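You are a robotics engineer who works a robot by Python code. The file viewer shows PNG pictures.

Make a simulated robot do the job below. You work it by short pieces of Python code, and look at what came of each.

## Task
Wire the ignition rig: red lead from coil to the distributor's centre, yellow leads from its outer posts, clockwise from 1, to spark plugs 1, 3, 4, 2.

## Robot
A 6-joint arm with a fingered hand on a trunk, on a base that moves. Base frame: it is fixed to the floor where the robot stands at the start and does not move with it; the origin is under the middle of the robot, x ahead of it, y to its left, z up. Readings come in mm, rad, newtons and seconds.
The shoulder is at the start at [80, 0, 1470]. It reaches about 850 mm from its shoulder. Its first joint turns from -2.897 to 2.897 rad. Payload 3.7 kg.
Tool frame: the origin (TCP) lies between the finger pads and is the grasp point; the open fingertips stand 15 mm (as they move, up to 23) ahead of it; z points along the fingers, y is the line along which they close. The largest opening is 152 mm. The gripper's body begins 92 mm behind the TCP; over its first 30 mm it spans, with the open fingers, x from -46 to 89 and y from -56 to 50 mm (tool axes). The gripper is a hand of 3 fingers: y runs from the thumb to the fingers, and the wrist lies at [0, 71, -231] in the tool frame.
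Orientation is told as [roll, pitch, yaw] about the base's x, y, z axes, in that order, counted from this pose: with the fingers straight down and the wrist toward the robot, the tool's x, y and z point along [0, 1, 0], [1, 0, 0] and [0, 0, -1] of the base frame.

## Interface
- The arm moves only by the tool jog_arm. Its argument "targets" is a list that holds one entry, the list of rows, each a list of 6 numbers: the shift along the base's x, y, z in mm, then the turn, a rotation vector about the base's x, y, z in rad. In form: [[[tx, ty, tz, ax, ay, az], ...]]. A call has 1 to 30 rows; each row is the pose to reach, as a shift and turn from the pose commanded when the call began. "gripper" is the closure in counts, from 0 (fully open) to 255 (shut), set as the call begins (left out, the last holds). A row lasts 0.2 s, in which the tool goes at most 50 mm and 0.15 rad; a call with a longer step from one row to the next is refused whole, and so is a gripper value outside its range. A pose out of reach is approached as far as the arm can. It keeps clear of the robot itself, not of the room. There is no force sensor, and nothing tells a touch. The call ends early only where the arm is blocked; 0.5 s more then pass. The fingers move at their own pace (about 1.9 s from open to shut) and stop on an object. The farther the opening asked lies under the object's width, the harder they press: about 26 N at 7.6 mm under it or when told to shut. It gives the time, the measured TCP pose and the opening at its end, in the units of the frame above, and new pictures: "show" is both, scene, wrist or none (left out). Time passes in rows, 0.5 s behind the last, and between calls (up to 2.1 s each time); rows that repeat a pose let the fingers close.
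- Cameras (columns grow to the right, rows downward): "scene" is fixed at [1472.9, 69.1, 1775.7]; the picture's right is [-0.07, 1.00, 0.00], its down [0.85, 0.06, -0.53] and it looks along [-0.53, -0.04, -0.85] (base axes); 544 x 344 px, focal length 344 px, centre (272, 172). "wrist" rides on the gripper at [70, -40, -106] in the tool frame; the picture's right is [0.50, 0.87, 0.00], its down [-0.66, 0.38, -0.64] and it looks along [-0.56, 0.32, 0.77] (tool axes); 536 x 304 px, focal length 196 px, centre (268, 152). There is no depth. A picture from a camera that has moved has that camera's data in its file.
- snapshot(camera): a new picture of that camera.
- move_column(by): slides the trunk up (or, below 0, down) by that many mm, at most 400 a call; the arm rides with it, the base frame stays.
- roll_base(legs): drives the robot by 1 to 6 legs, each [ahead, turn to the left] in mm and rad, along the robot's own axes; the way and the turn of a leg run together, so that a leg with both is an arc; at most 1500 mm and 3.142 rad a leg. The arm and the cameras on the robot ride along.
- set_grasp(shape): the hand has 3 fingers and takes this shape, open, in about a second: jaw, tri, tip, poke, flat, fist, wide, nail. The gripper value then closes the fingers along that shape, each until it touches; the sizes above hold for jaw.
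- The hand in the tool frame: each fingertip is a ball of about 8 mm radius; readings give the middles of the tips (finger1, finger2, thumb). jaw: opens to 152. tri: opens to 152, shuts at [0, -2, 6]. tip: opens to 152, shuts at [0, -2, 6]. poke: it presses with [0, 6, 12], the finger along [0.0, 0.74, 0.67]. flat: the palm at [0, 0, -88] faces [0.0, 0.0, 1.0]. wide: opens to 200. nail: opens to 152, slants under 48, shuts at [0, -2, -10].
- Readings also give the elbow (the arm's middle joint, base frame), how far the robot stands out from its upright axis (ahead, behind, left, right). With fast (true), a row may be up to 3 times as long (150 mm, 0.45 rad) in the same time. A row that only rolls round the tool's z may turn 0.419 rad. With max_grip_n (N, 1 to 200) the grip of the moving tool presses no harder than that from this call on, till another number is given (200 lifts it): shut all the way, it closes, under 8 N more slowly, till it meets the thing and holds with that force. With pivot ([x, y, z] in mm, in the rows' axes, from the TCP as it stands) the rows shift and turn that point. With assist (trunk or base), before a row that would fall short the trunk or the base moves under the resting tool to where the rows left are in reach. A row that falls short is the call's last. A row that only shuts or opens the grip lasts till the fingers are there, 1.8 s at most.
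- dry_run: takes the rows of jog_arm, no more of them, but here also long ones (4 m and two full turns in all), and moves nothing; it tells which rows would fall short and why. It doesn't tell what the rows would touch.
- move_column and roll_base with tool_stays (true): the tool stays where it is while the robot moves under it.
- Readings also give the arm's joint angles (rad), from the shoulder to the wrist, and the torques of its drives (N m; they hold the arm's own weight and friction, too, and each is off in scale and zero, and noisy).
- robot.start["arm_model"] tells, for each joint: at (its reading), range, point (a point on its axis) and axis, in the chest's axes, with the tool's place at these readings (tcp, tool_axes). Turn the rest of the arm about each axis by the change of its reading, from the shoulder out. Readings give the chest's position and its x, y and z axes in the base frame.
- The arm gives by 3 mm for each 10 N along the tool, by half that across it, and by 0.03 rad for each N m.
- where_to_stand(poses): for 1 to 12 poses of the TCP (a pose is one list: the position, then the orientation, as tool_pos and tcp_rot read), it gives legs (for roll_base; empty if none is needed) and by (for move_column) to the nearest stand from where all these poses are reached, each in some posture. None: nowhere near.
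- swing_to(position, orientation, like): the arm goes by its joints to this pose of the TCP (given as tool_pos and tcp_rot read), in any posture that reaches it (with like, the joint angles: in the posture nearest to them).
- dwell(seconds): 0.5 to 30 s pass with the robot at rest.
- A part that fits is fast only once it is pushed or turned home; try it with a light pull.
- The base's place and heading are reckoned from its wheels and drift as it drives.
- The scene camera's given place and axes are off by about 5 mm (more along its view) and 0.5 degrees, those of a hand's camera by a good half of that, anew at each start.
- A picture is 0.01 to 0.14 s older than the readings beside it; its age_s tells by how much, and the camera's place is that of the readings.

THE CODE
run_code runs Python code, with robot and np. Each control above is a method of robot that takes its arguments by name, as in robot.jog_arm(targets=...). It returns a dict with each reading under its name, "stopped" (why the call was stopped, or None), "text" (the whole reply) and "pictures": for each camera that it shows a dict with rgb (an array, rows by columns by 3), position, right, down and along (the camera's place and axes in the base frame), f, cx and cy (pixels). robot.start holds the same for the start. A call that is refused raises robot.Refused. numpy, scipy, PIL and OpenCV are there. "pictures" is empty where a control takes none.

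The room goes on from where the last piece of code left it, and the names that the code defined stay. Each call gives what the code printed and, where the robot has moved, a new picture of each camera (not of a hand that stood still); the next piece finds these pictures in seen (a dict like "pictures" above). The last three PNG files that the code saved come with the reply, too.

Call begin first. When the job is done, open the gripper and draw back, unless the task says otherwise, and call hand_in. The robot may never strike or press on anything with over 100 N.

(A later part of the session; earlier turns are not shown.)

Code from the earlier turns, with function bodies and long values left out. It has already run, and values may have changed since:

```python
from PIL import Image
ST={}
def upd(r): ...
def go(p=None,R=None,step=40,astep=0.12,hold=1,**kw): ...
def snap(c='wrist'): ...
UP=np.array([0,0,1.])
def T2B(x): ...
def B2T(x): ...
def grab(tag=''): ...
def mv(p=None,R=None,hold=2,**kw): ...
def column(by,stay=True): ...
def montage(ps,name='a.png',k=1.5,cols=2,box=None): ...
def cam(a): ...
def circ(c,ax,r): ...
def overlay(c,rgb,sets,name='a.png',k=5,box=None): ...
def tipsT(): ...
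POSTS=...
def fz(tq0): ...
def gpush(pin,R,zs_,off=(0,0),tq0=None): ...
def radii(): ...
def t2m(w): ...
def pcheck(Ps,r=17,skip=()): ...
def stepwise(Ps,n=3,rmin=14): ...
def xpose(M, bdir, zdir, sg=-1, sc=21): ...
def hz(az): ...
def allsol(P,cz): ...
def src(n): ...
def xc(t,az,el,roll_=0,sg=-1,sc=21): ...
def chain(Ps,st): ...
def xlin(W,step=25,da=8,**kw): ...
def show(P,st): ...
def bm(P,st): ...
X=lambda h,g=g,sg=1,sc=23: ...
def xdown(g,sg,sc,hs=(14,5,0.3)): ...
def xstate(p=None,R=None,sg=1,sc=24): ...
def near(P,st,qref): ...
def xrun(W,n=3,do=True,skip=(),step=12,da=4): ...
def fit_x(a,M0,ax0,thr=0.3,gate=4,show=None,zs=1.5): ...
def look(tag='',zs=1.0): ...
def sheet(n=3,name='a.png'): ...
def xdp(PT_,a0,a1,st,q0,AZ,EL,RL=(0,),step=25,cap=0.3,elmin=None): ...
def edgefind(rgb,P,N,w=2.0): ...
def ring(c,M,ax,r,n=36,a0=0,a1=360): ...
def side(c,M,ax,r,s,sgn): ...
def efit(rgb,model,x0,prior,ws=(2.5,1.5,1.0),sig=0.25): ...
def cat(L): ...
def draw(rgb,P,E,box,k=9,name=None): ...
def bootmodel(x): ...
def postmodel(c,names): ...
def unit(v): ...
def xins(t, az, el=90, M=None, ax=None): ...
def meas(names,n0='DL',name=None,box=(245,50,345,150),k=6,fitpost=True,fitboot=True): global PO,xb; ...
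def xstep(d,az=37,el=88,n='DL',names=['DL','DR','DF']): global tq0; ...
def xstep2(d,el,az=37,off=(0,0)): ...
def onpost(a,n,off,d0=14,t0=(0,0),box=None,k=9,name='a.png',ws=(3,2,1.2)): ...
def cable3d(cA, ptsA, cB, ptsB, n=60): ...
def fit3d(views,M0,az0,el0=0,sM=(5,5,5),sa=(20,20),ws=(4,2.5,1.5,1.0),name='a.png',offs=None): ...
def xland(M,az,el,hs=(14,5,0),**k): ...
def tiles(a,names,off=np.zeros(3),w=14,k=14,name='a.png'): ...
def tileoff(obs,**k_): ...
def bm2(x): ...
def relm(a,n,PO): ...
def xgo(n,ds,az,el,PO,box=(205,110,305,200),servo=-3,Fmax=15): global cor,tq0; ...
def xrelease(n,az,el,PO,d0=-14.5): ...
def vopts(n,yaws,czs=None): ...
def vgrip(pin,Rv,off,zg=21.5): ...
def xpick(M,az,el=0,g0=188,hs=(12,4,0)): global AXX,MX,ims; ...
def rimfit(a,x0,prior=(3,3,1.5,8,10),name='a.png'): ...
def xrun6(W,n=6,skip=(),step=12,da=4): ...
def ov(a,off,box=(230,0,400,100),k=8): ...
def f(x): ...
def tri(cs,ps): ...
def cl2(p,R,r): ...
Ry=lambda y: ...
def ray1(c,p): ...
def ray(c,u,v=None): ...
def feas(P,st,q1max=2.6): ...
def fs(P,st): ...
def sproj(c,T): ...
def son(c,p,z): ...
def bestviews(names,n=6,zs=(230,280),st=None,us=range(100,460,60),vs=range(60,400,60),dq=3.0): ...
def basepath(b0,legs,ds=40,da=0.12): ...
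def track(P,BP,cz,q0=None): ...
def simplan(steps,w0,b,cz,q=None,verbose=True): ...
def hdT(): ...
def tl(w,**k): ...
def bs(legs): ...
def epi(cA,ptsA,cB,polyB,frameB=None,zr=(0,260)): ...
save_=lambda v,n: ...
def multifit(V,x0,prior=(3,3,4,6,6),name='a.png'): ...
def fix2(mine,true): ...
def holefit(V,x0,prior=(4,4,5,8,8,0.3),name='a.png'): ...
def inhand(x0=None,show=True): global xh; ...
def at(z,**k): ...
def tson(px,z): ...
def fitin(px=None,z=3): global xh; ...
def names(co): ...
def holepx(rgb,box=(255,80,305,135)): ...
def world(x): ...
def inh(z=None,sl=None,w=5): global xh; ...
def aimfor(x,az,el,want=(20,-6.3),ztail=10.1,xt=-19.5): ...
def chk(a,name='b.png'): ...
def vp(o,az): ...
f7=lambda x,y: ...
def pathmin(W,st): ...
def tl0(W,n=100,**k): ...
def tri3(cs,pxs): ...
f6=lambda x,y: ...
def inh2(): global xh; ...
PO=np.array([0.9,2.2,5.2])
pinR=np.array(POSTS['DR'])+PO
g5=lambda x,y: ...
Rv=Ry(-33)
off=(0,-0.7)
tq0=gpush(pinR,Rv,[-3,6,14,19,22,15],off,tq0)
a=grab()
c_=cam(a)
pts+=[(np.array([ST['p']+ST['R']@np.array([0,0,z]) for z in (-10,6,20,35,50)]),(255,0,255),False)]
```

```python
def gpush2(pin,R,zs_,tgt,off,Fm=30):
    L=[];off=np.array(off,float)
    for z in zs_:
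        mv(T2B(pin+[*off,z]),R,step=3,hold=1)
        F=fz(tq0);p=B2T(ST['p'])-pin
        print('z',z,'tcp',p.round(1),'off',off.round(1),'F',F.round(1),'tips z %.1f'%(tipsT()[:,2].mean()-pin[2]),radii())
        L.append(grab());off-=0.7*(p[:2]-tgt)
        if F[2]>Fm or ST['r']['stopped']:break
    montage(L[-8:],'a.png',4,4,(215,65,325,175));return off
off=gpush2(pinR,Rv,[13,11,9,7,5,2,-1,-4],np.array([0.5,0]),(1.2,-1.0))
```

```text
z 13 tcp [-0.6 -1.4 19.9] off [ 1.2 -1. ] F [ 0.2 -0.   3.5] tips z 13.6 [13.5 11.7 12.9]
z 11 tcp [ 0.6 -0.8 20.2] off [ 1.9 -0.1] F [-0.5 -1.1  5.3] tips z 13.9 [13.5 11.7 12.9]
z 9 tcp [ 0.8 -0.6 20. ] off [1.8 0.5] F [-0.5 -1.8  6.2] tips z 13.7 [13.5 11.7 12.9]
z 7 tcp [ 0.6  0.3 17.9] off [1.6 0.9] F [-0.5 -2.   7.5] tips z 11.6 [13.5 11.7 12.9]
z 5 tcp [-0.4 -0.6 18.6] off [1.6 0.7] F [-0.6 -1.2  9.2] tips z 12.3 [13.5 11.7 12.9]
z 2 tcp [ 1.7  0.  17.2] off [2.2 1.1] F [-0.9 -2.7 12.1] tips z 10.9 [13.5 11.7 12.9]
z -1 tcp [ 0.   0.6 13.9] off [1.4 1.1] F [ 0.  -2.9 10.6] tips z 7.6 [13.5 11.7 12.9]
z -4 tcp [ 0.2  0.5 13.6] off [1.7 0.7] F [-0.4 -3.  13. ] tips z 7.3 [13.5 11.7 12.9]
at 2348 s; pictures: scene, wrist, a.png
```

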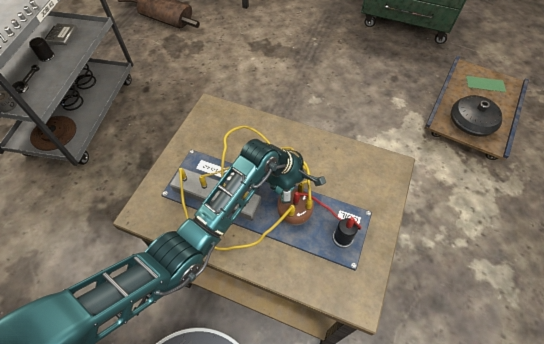

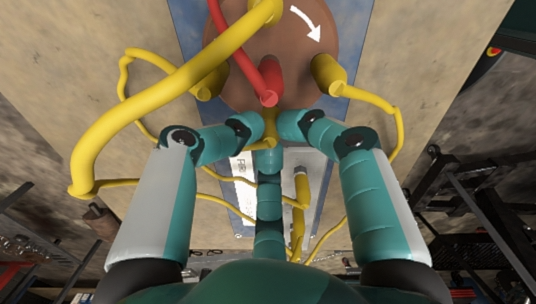

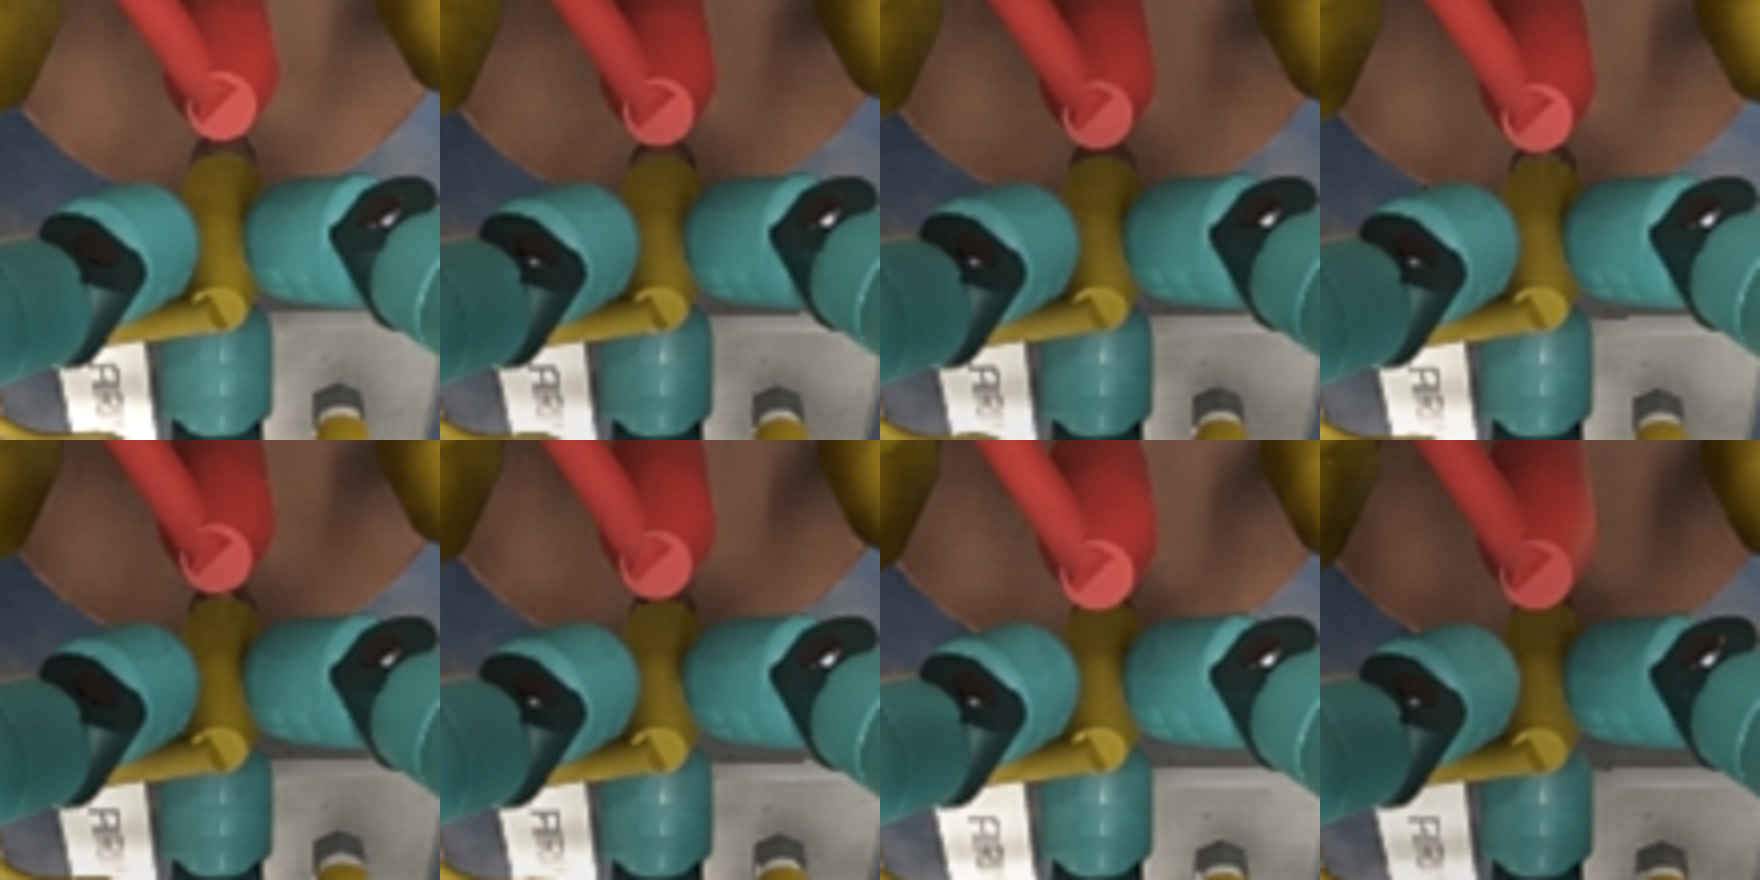

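```python
off=gpush2(pinR,Rv,[-7,-10,-13],np.array([0.4,0]),off)
off=gpush2(pinR,Rv,[-3,5,11,15,18,20,12],np.array([0.4,0]),off)
```

```text
z -7 tcp [ 0.7 -0.1 12. ] off [1.9 0.3] F [ 1.5 -2.8 16.5] tips z 5.7 [13.5 11.7 12.9]
z -10 tcp [ 0.6 -0.3 11.6] off [1.7 0.4] F [ 2.  -2.3 19.9] tips z 5.3 [13.5 11.7 12.9]
z -13 tcp [ 0.  -0.8 11.1] off [1.5 0.6] F [ 2.8 -3.  23.9] tips z 4.8 [13.5 11.7 12.9]
z -3 tcp [-0.6 -0.8 13.6] off [1.8 1.2] F [ 0.2 -2.8 12.7] tips z 7.3 [13.5 11.7 12.9]
z 5 tcp [ 0.1 -0.3 13.1] off [2.5 1.8] F [-1.4 -3.6  5.4] tips z 6.8 [13.5 11.7 12.9]
z 11 tcp [ 0.1 -0.9 14.1] off [2.7 2. ] F [-3.3 -2.9 -1.5] tips z 7.8 [13.5 11.7 12.9]
z 15 tcp [ 1.4 -0.9 14.7] off [2.9 2.6] F [-4.1 -2.7 -4.9] tips z 8.4 [13.5 11.7 12.9]
z 18 tcp [ 2.8  0.1 16.9] off [2.2 3.2] F [-2.3 -3.6 -7.2] tips z 10.7 [13.1 11.7 12.9]
z 20 tcp [ 1.7  1.  18.5] off [0.5 3.2] F [-0.9 -3.1 -7.4] tips z 12.4 [12.7 10.3 12.1]
z 12 tcp [ 1.3  1.  18.3] off [-0.4  2.5] F [ 2.4 -3.5  2.2] tips z 12.2 [12.7 10.3 12.1]
at 2357 s; pictures: scene, wrist, a.png
```

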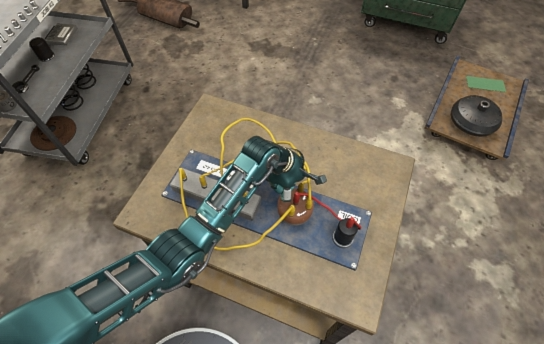

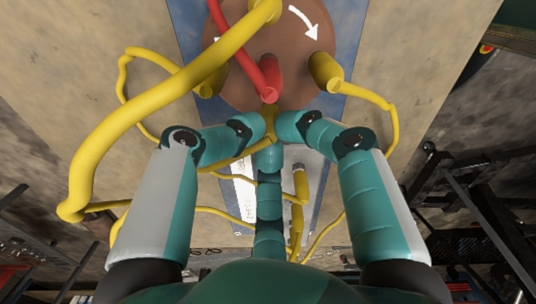

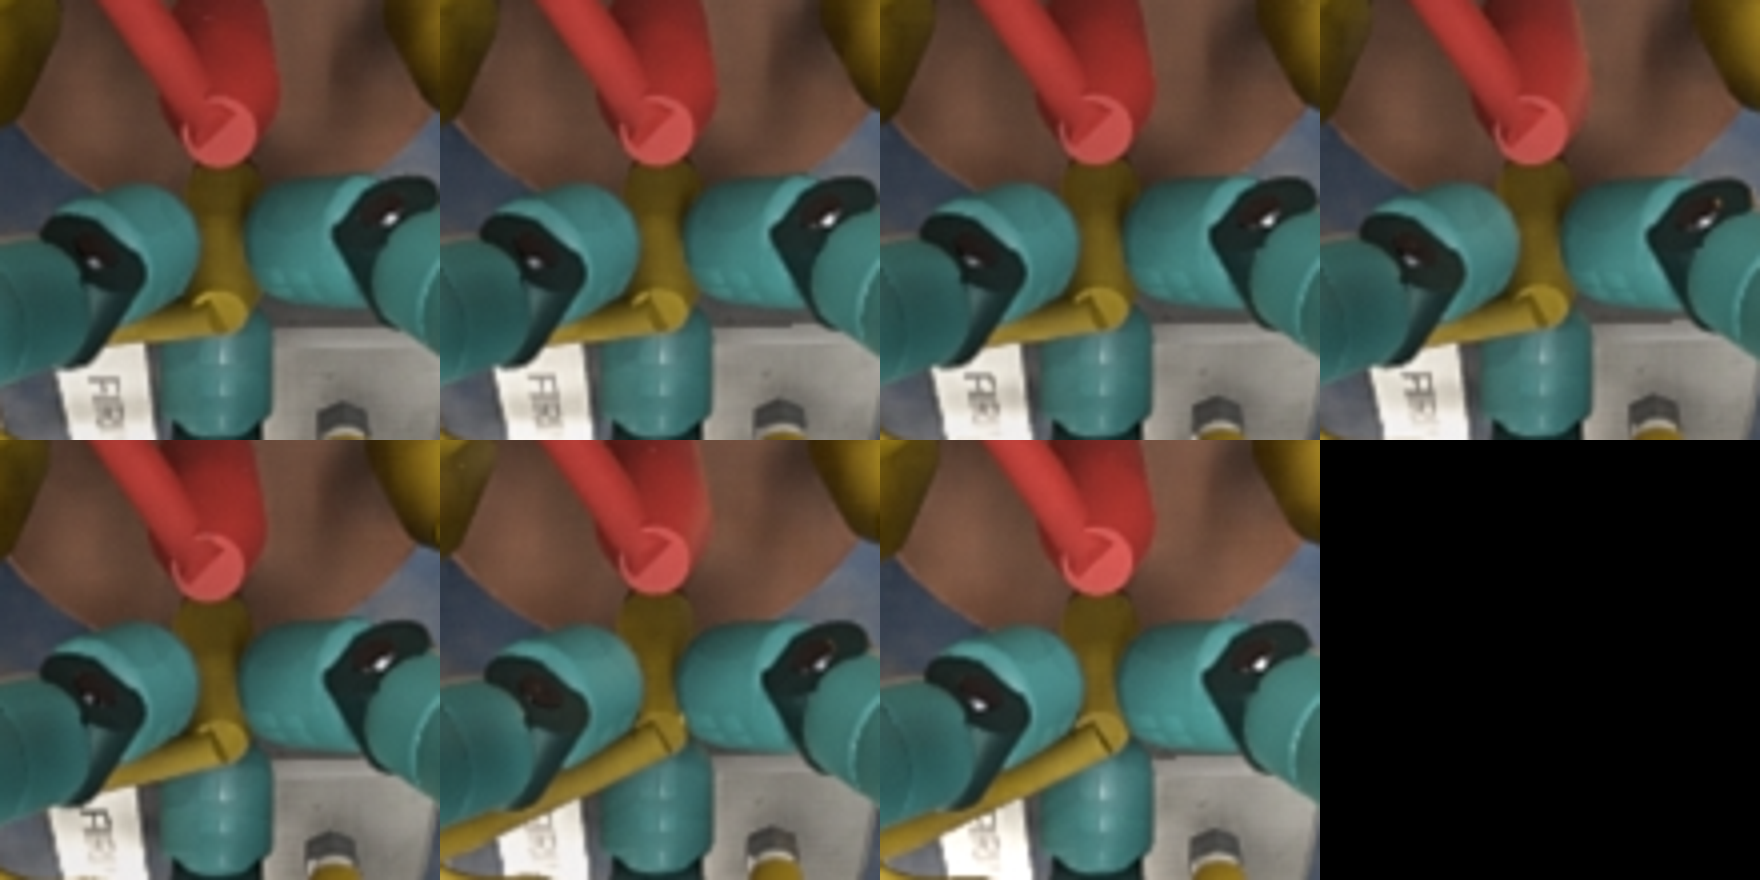

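```python
off=gpush2(pinR,Rv,[7,2,-3,-7,2,11,15],np.array([0.3,0]),(0.8,1.0))
L=[]
go(gripper=255,max_grip_n=5,hold=1);go(gripper=222,hold=1);go(gripper=200,max_grip_n=200,hold=2);L.append(grab());print(radii(),(B2T(ST['p'])-pinR).round(1))
mv(T2B(pinR+[0,0,35]),Rv,step=4,hold=0);L.append(grab())
mv(T2B(pinR+[0,0,70]),Rv,step=8,hold=2);L.append(grab())
montage(L,'b.png',3.5,3,(190,30,360,185))
```

```text
z 7 tcp [ 1.4 -0.7 18.2] off [0.8 1. ] F [ 1.7 -2.   8.4] tips z 12.5 [12.7 10.3 12.1]
z 2 tcp [ 1.  -0.7 17.8] off [0.  1.5] F [ 2.7 -2.4 11.1] tips z 12.2 [12.7 10.2 12.1]
z -3 tcp [ 0.1 -0.7 16.6] off [-0.5  2. ] F [ 4.6 -4.1 16.6] tips z 11.0 [12.7 10.2 12.1]
z -7 tcp [ 0.1 -0.6 16.2] off [-0.4  2.5] F [ 3.9 -5.8 21.6] tips z 10.6 [12.7 10.2 12.1]
z 2 tcp [ 0.1 -0.4 16.7] off [-0.2  2.9] F [ 2.4 -6.5 11.7] tips z 11.1 [12.7 10.2 12.1]
z 11 tcp [-0.9  0.5 17.4] off [-0.1  3.2] F [ 0.8 -5.3  2.6] tips z 11.8 [12.7 10.2 12.1]
z 15 tcp [-0.5  0.5 17.8] off [0.7 2.8] F [-0.7 -4.1 -1.6] tips z 12.2 [12.7 10.2 12.1]
[24.2 23.8 23.8] [ 1.4  2.8 16.9]
at 2370 s; pictures: scene, wrist, a.png, b.png
```

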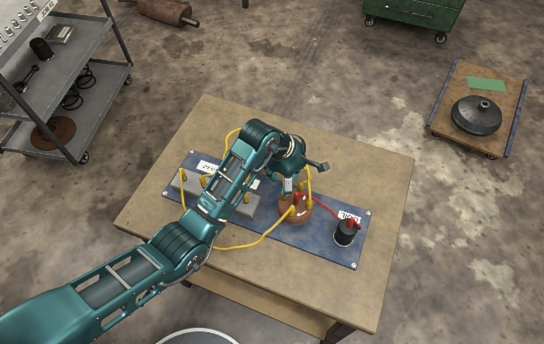

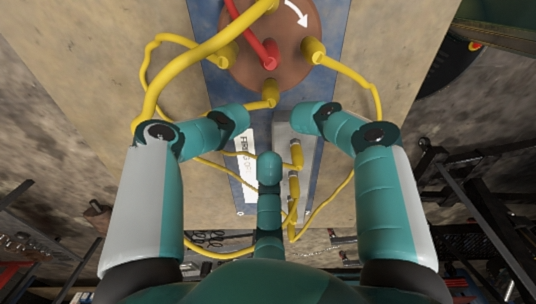

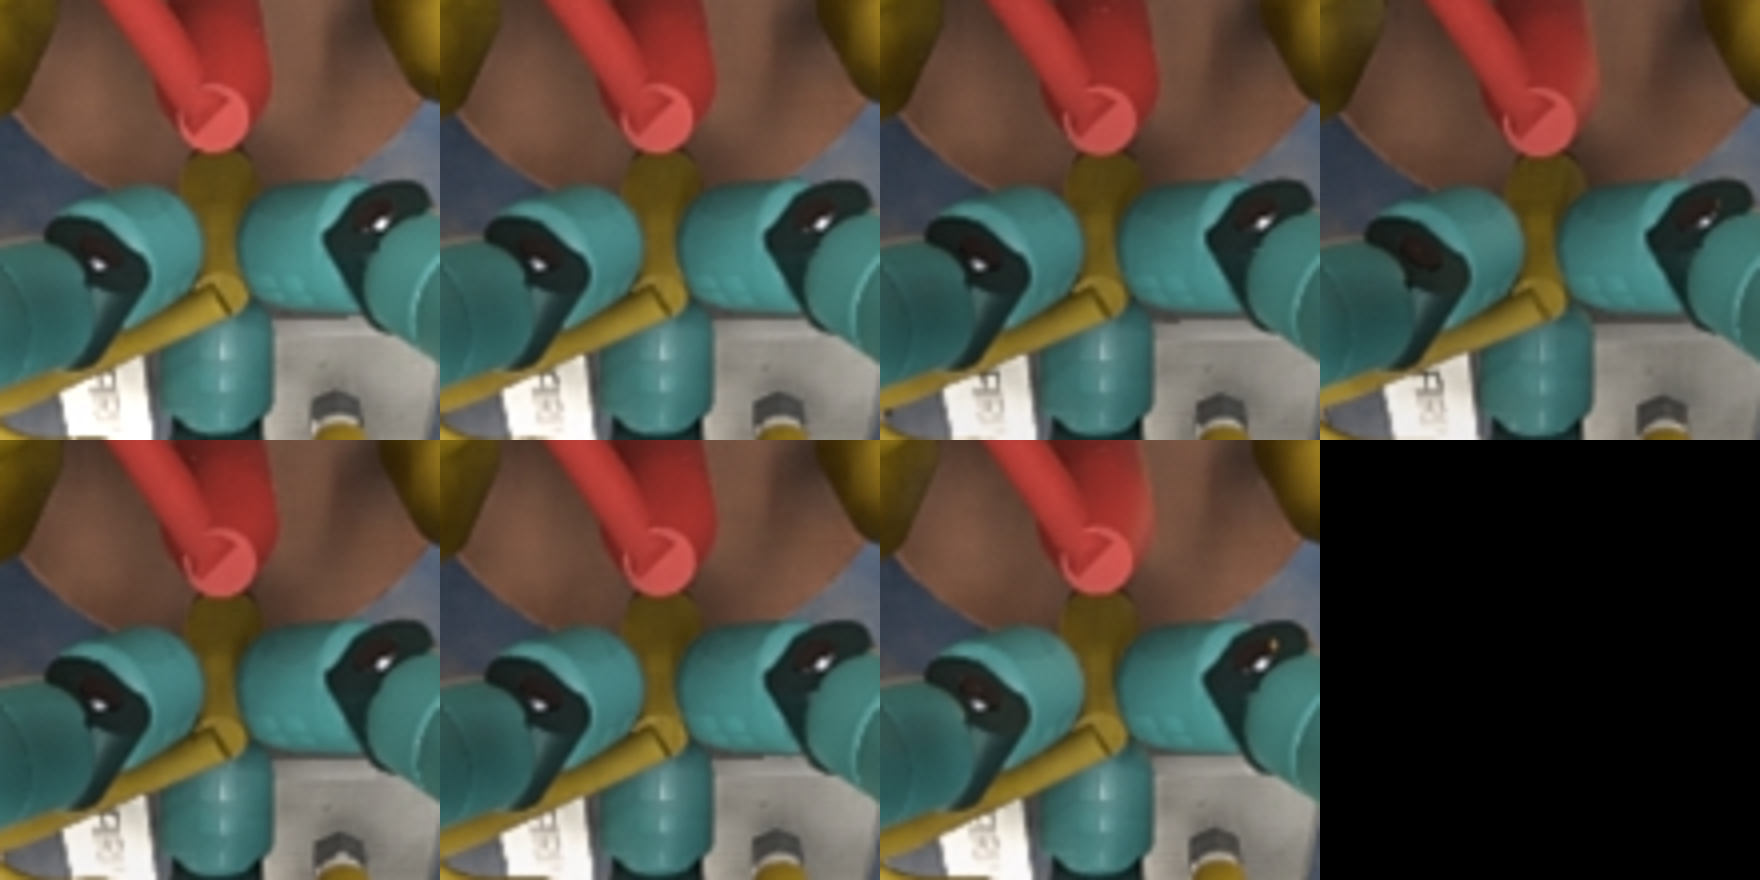

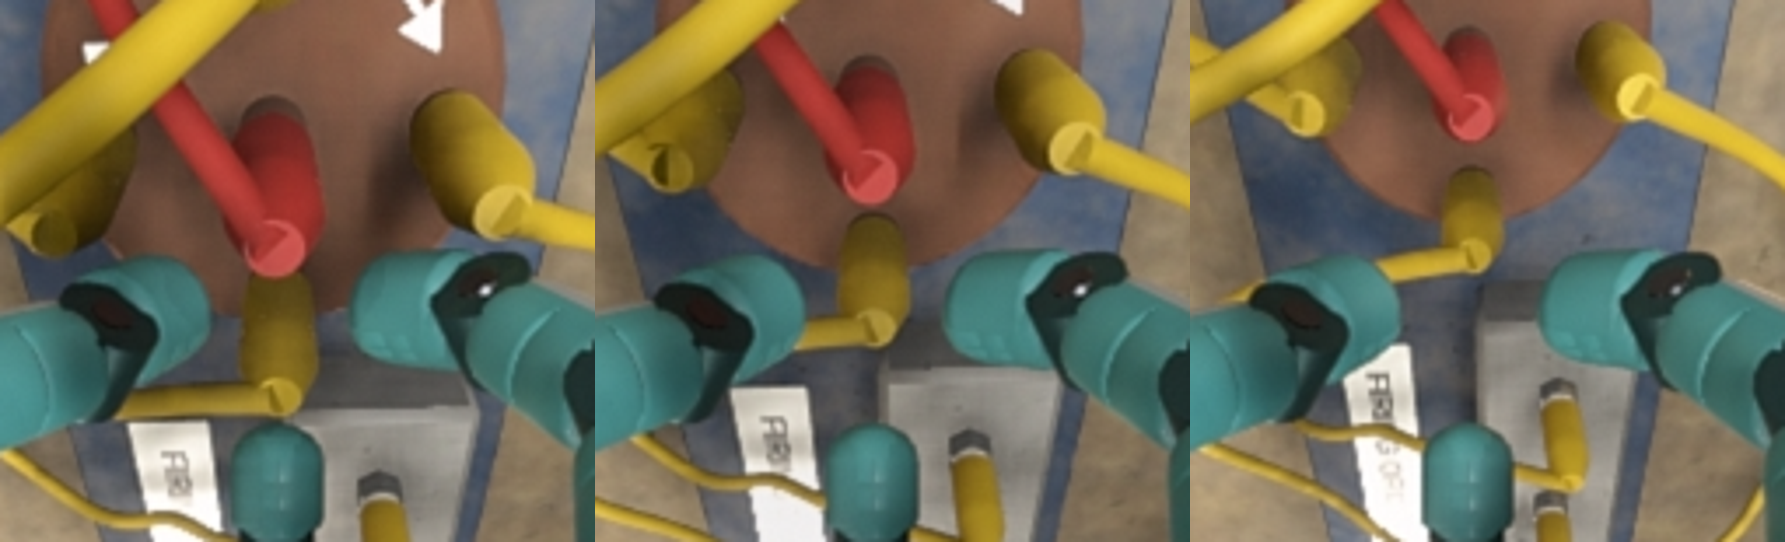

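```python
mv(T2B(pinR+[8,-5,110]),Rv,step=8,hold=0)
tl0([[440,475,215,45,0]])
F1=tl0([[465,470,190,10,20],[440,478,170,-12,45]])
F2=tl0([[420,425,170,-35,55]])
def big(a,box,k):return np.array(Image.fromarray((255*(a['rgb']/255.)**0.75).astype(np.uint8)).crop(box).resize((int((box[2]-box[0])*k),int((box[3]-box[1])*k)),Image.BICUBIC))
Image.fromarray(big(F1,(120,0,536,170),3.6)).save('a.png');Image.fromarray(big(F2,(120,0,536,170),3.6)).save('b.png')
```

```text
ok; min margin 0.11 end [ 1.46  0.74  0.    1.62 -0.3  -1.71 -2.82]
clear (66.8, 'DC')
ok; min margin 0.25 end [ 1.46  0.33  0.    1.95 -0.63 -1.47 -1.59]
clear (49.5, 'DF')
ok; min margin 0.32 end [ 1.14  0.37  0.    1.77 -1.1  -1.68 -1.  ]
clear (50.6, 'DF')
at 2378 s; pictures: scene, wrist, a.png, b.png
```

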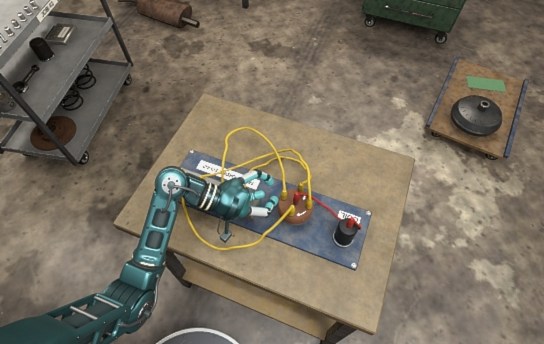

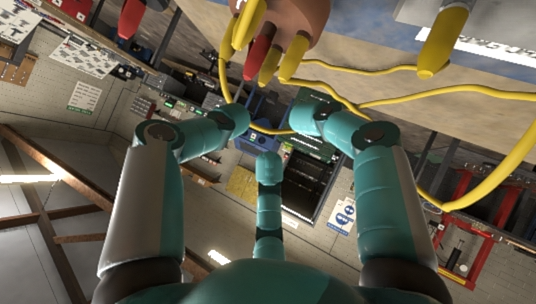

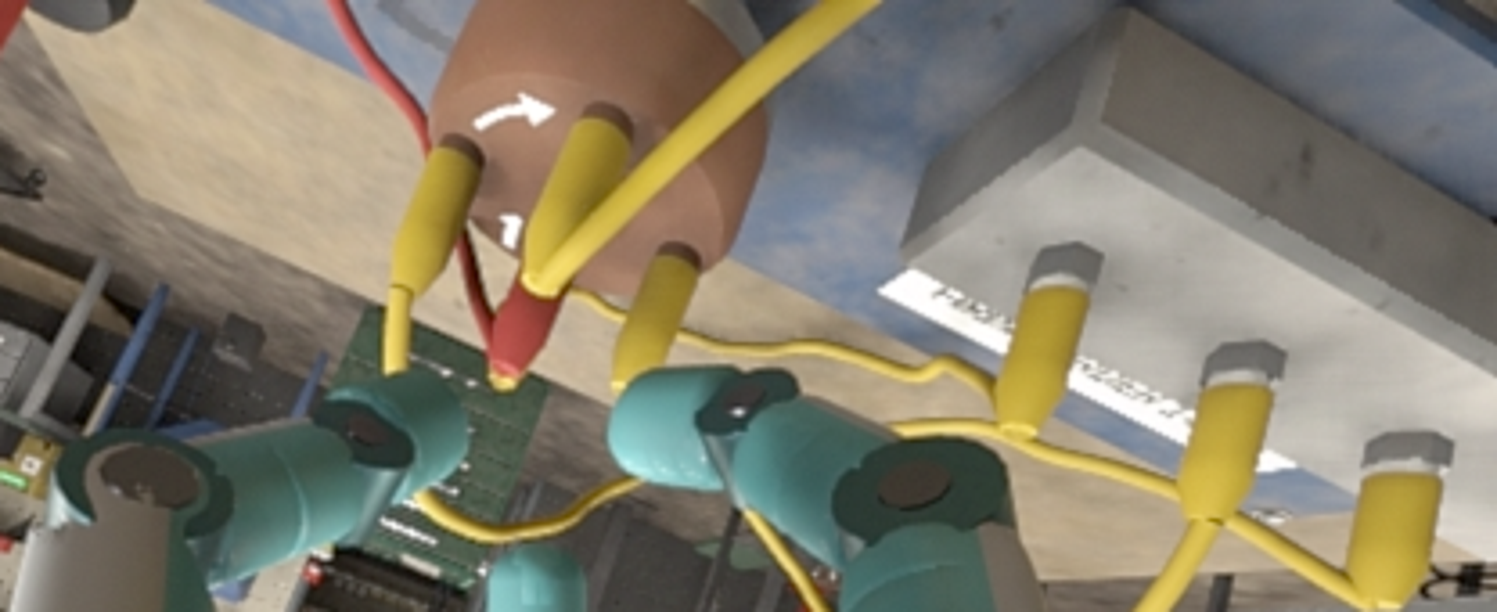

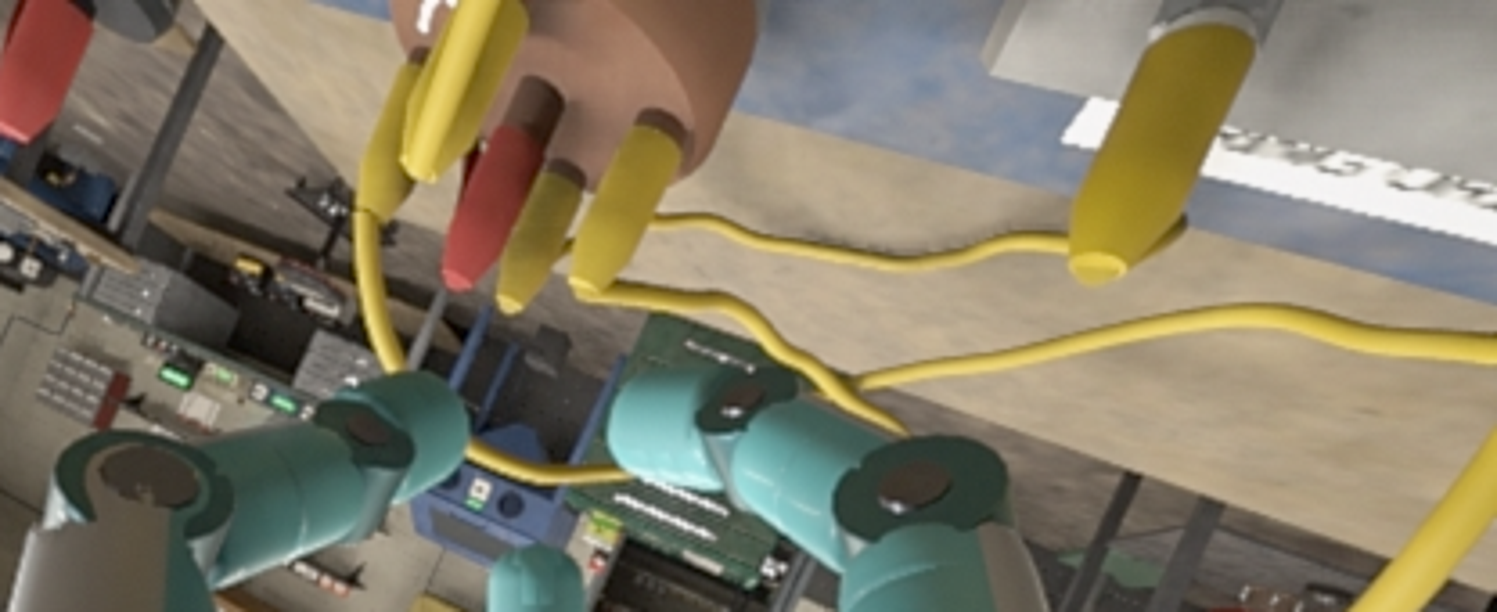

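```python
for nm,p in (('one',(510,232)),('arrow tail',(478,125)),('arrow head',(553,110))):
    X=son(cam(F1),(120+p[0]/3.6,p[1]/3.6),78+PO[2])-np.array(POSTS['DC'])-PO;print(nm,X[:2].round(1),np.degrees(np.arctan2(X[1],X[0])).round())
tl0([[455,440,205,-20,42]])
F3=tl0([[470,330,200,-5,38],[465,270,170,0,42]])
Image.fromarray(big(F3,(0,0,536,200),2.9)).save('a.png')
Image.fromarray(big(F2,(210,0,330,100),10)).save('b.png')
```

```text
one [-27.5  17.1] 148.0
arrow tail [16.2 33.4] 64.0
arrow head [34.6 14.2] 22.0
ok; min margin 0.25 end [ 1.31  0.41  0.    2.03 -0.83 -1.75 -1.57]
clear (68.5, 'DF')
ok; min margin 0.17 end [ 0.94  0.24  0.    2.14 -0.84 -1.73 -1.52]
clear (83.2, 'P2')
at 2383 s; pictures: scene, wrist, a.png, b.png
```

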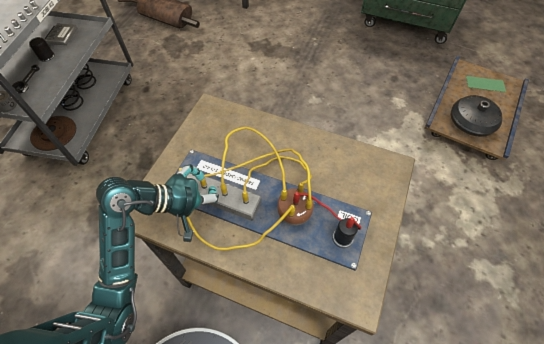

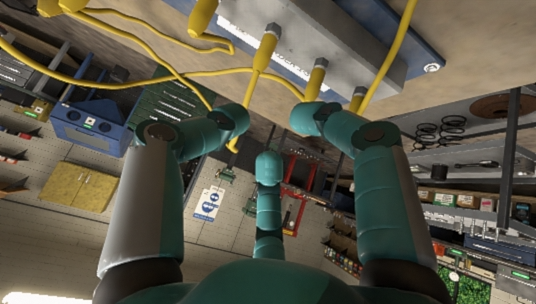

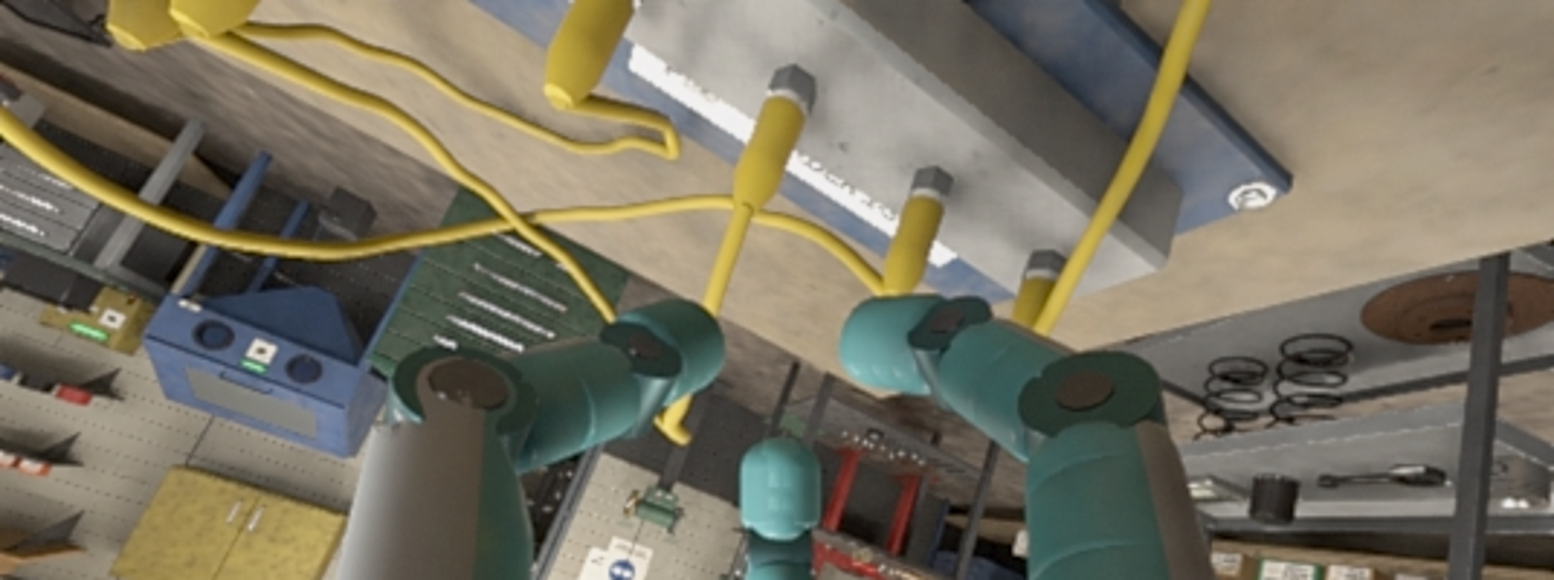

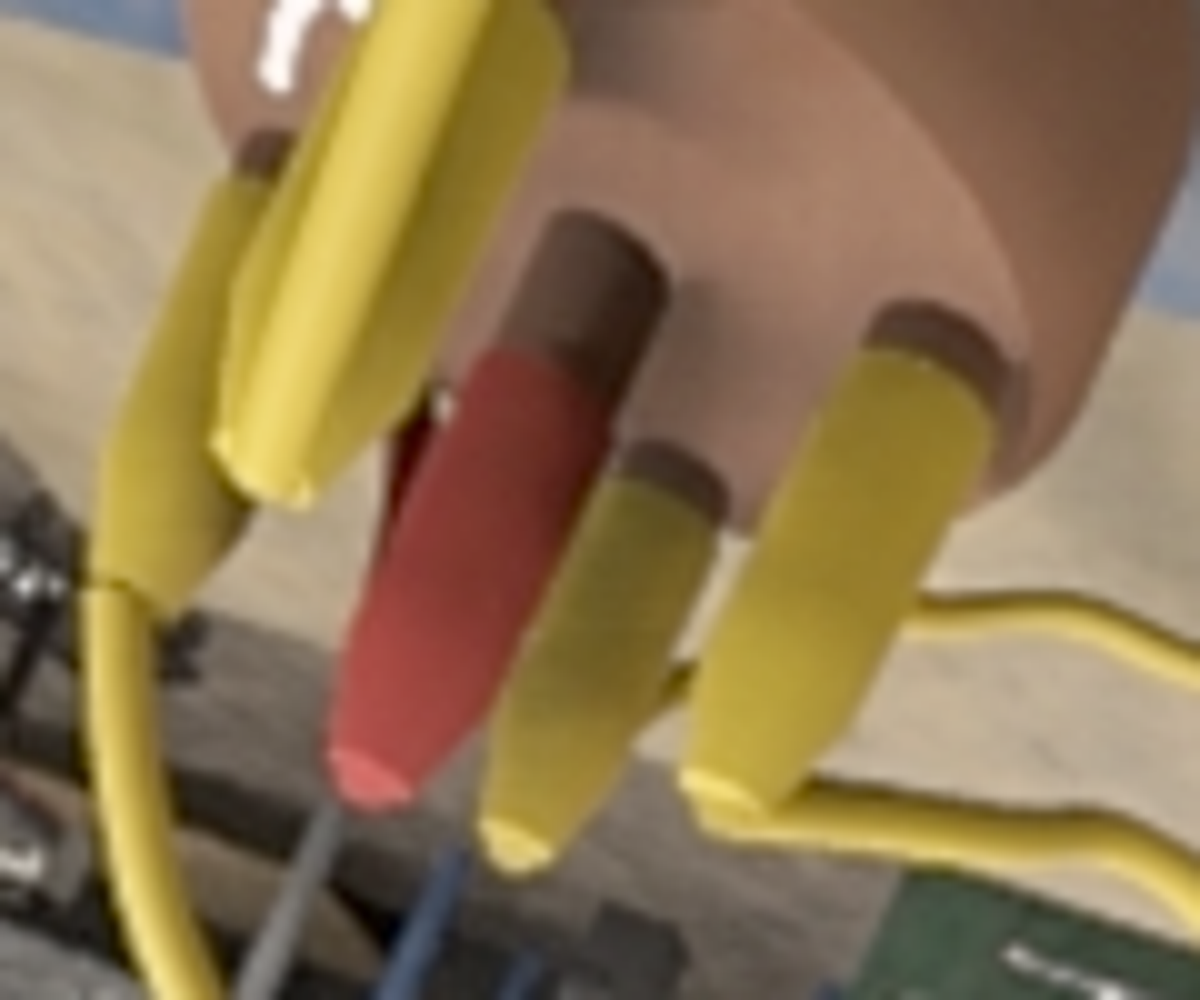

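```python
Image.fromarray(big(F3,(240,10,400,130),8)).save('b.png')
F4=tl0([[475,330,215,-3,40],[485,480,225,-8,40],[465,610,190,-10,42]])
Image.fromarray(big(F4,(150,0,480,160),4.4)).save('a.png')
```

```text
ok; min margin 0.17 end [ 1.8   0.5   0.    1.79 -0.35 -1.38 -1.87]
clear (79.0, 'CO')
at 2389 s; pictures: scene, wrist, b.png, a.png
```

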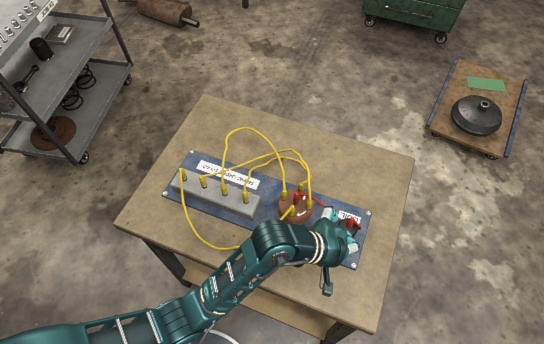

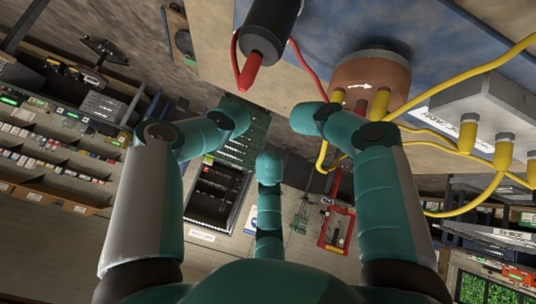

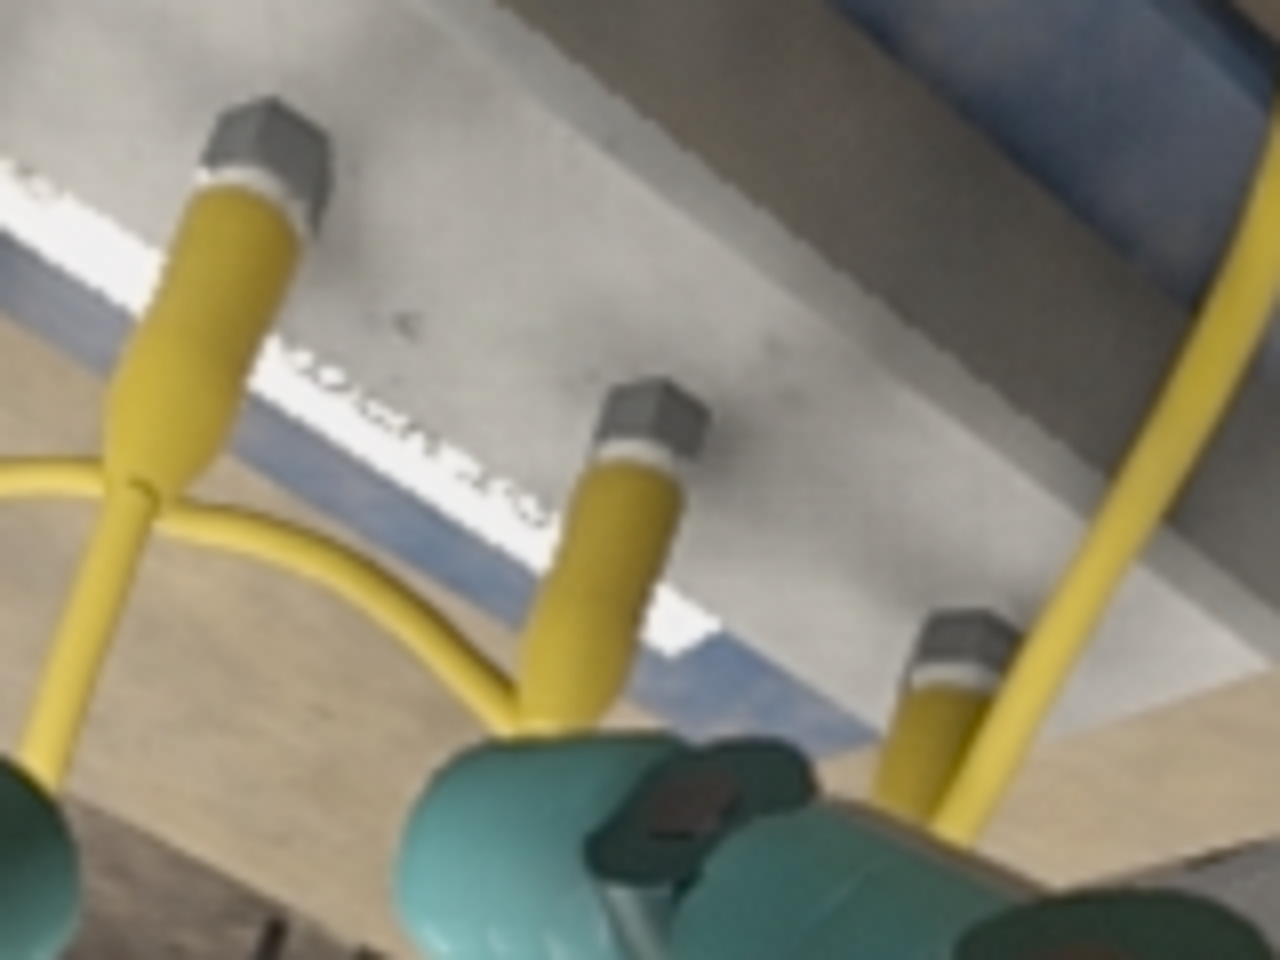

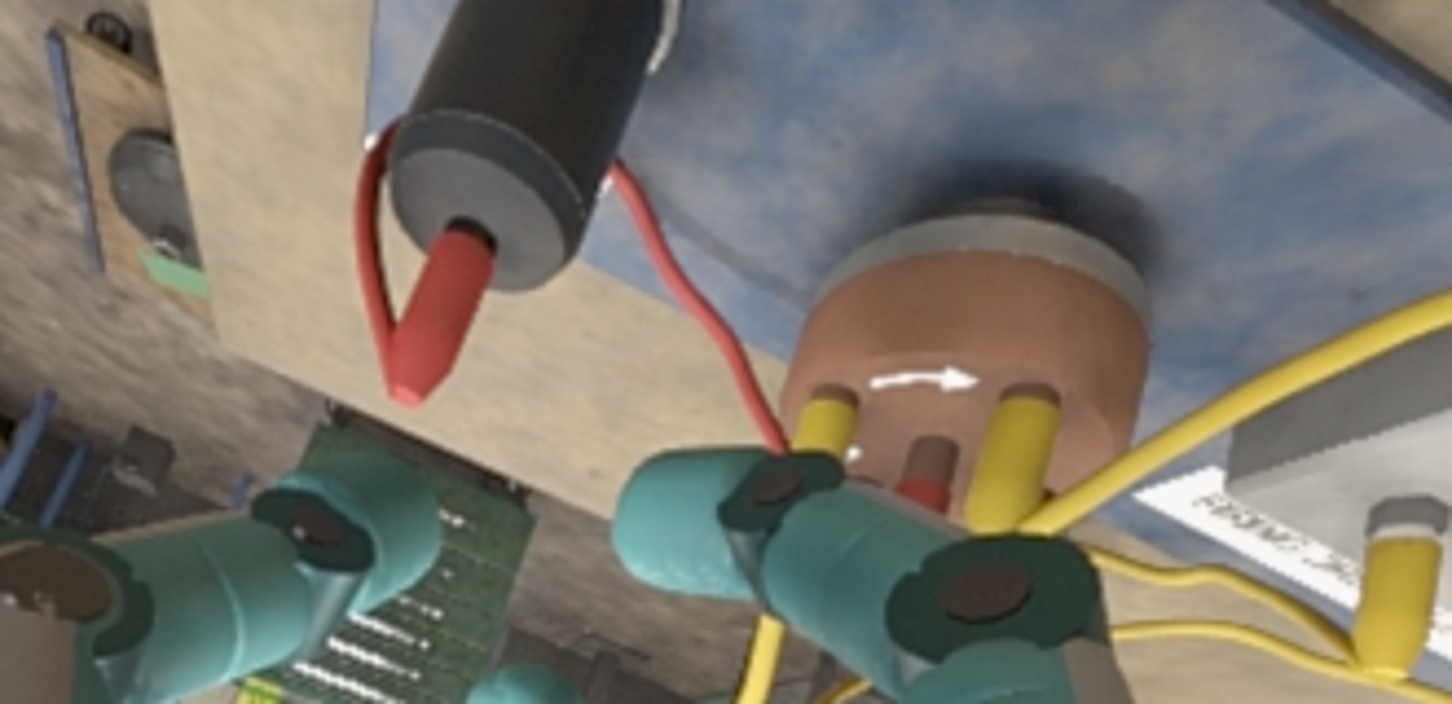

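```python
tl0([[500,640,260,0,40],[540,700,300,15,35]])
go(gripper=0,max_grip_n=200,hold=6)
column(60,stay=False)
upd(robot.dwell(seconds=5))
print(B2T(ST['p']).round(),ST['r']['finger_gap'])
sc_=snap('scene');montage([sc_],'b.png',5,1,(150,110,390,280))
```

```text
ok; min margin 0.40 end [ 2.16  0.86  0.    1.63  0.24 -1.61 -2.5 ]
clear (89.7, 'CO')
[527. 690. 378.] 151.9
at 2401 s; pictures: scene, wrist, b.png
```

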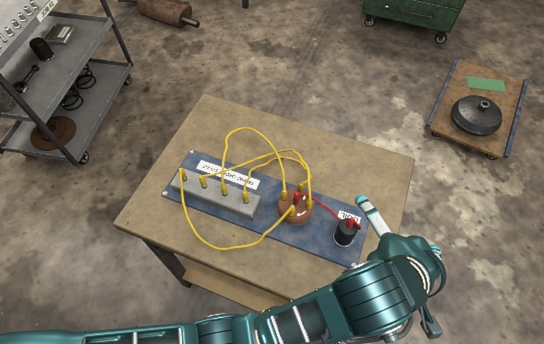

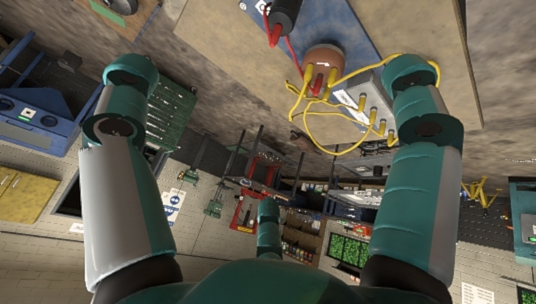

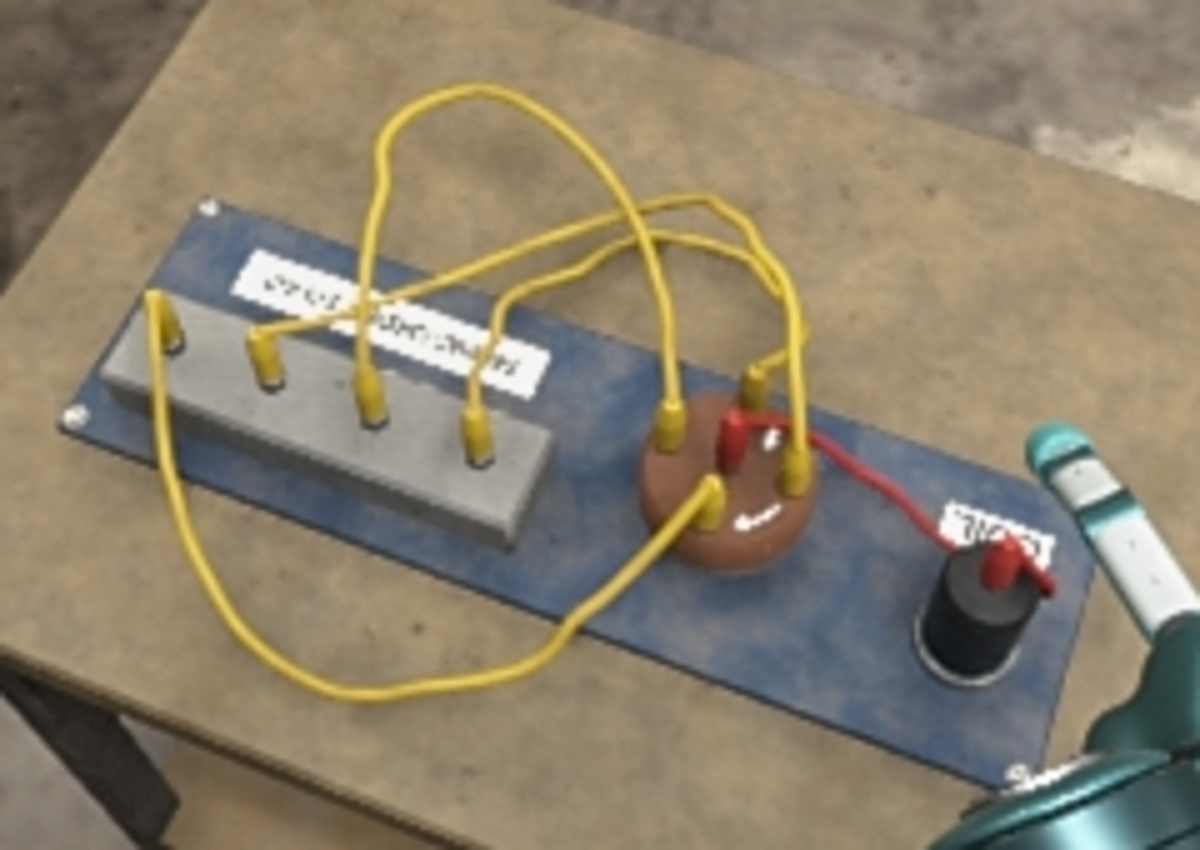

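Request:
hand_in()

```text
Handed in.
```

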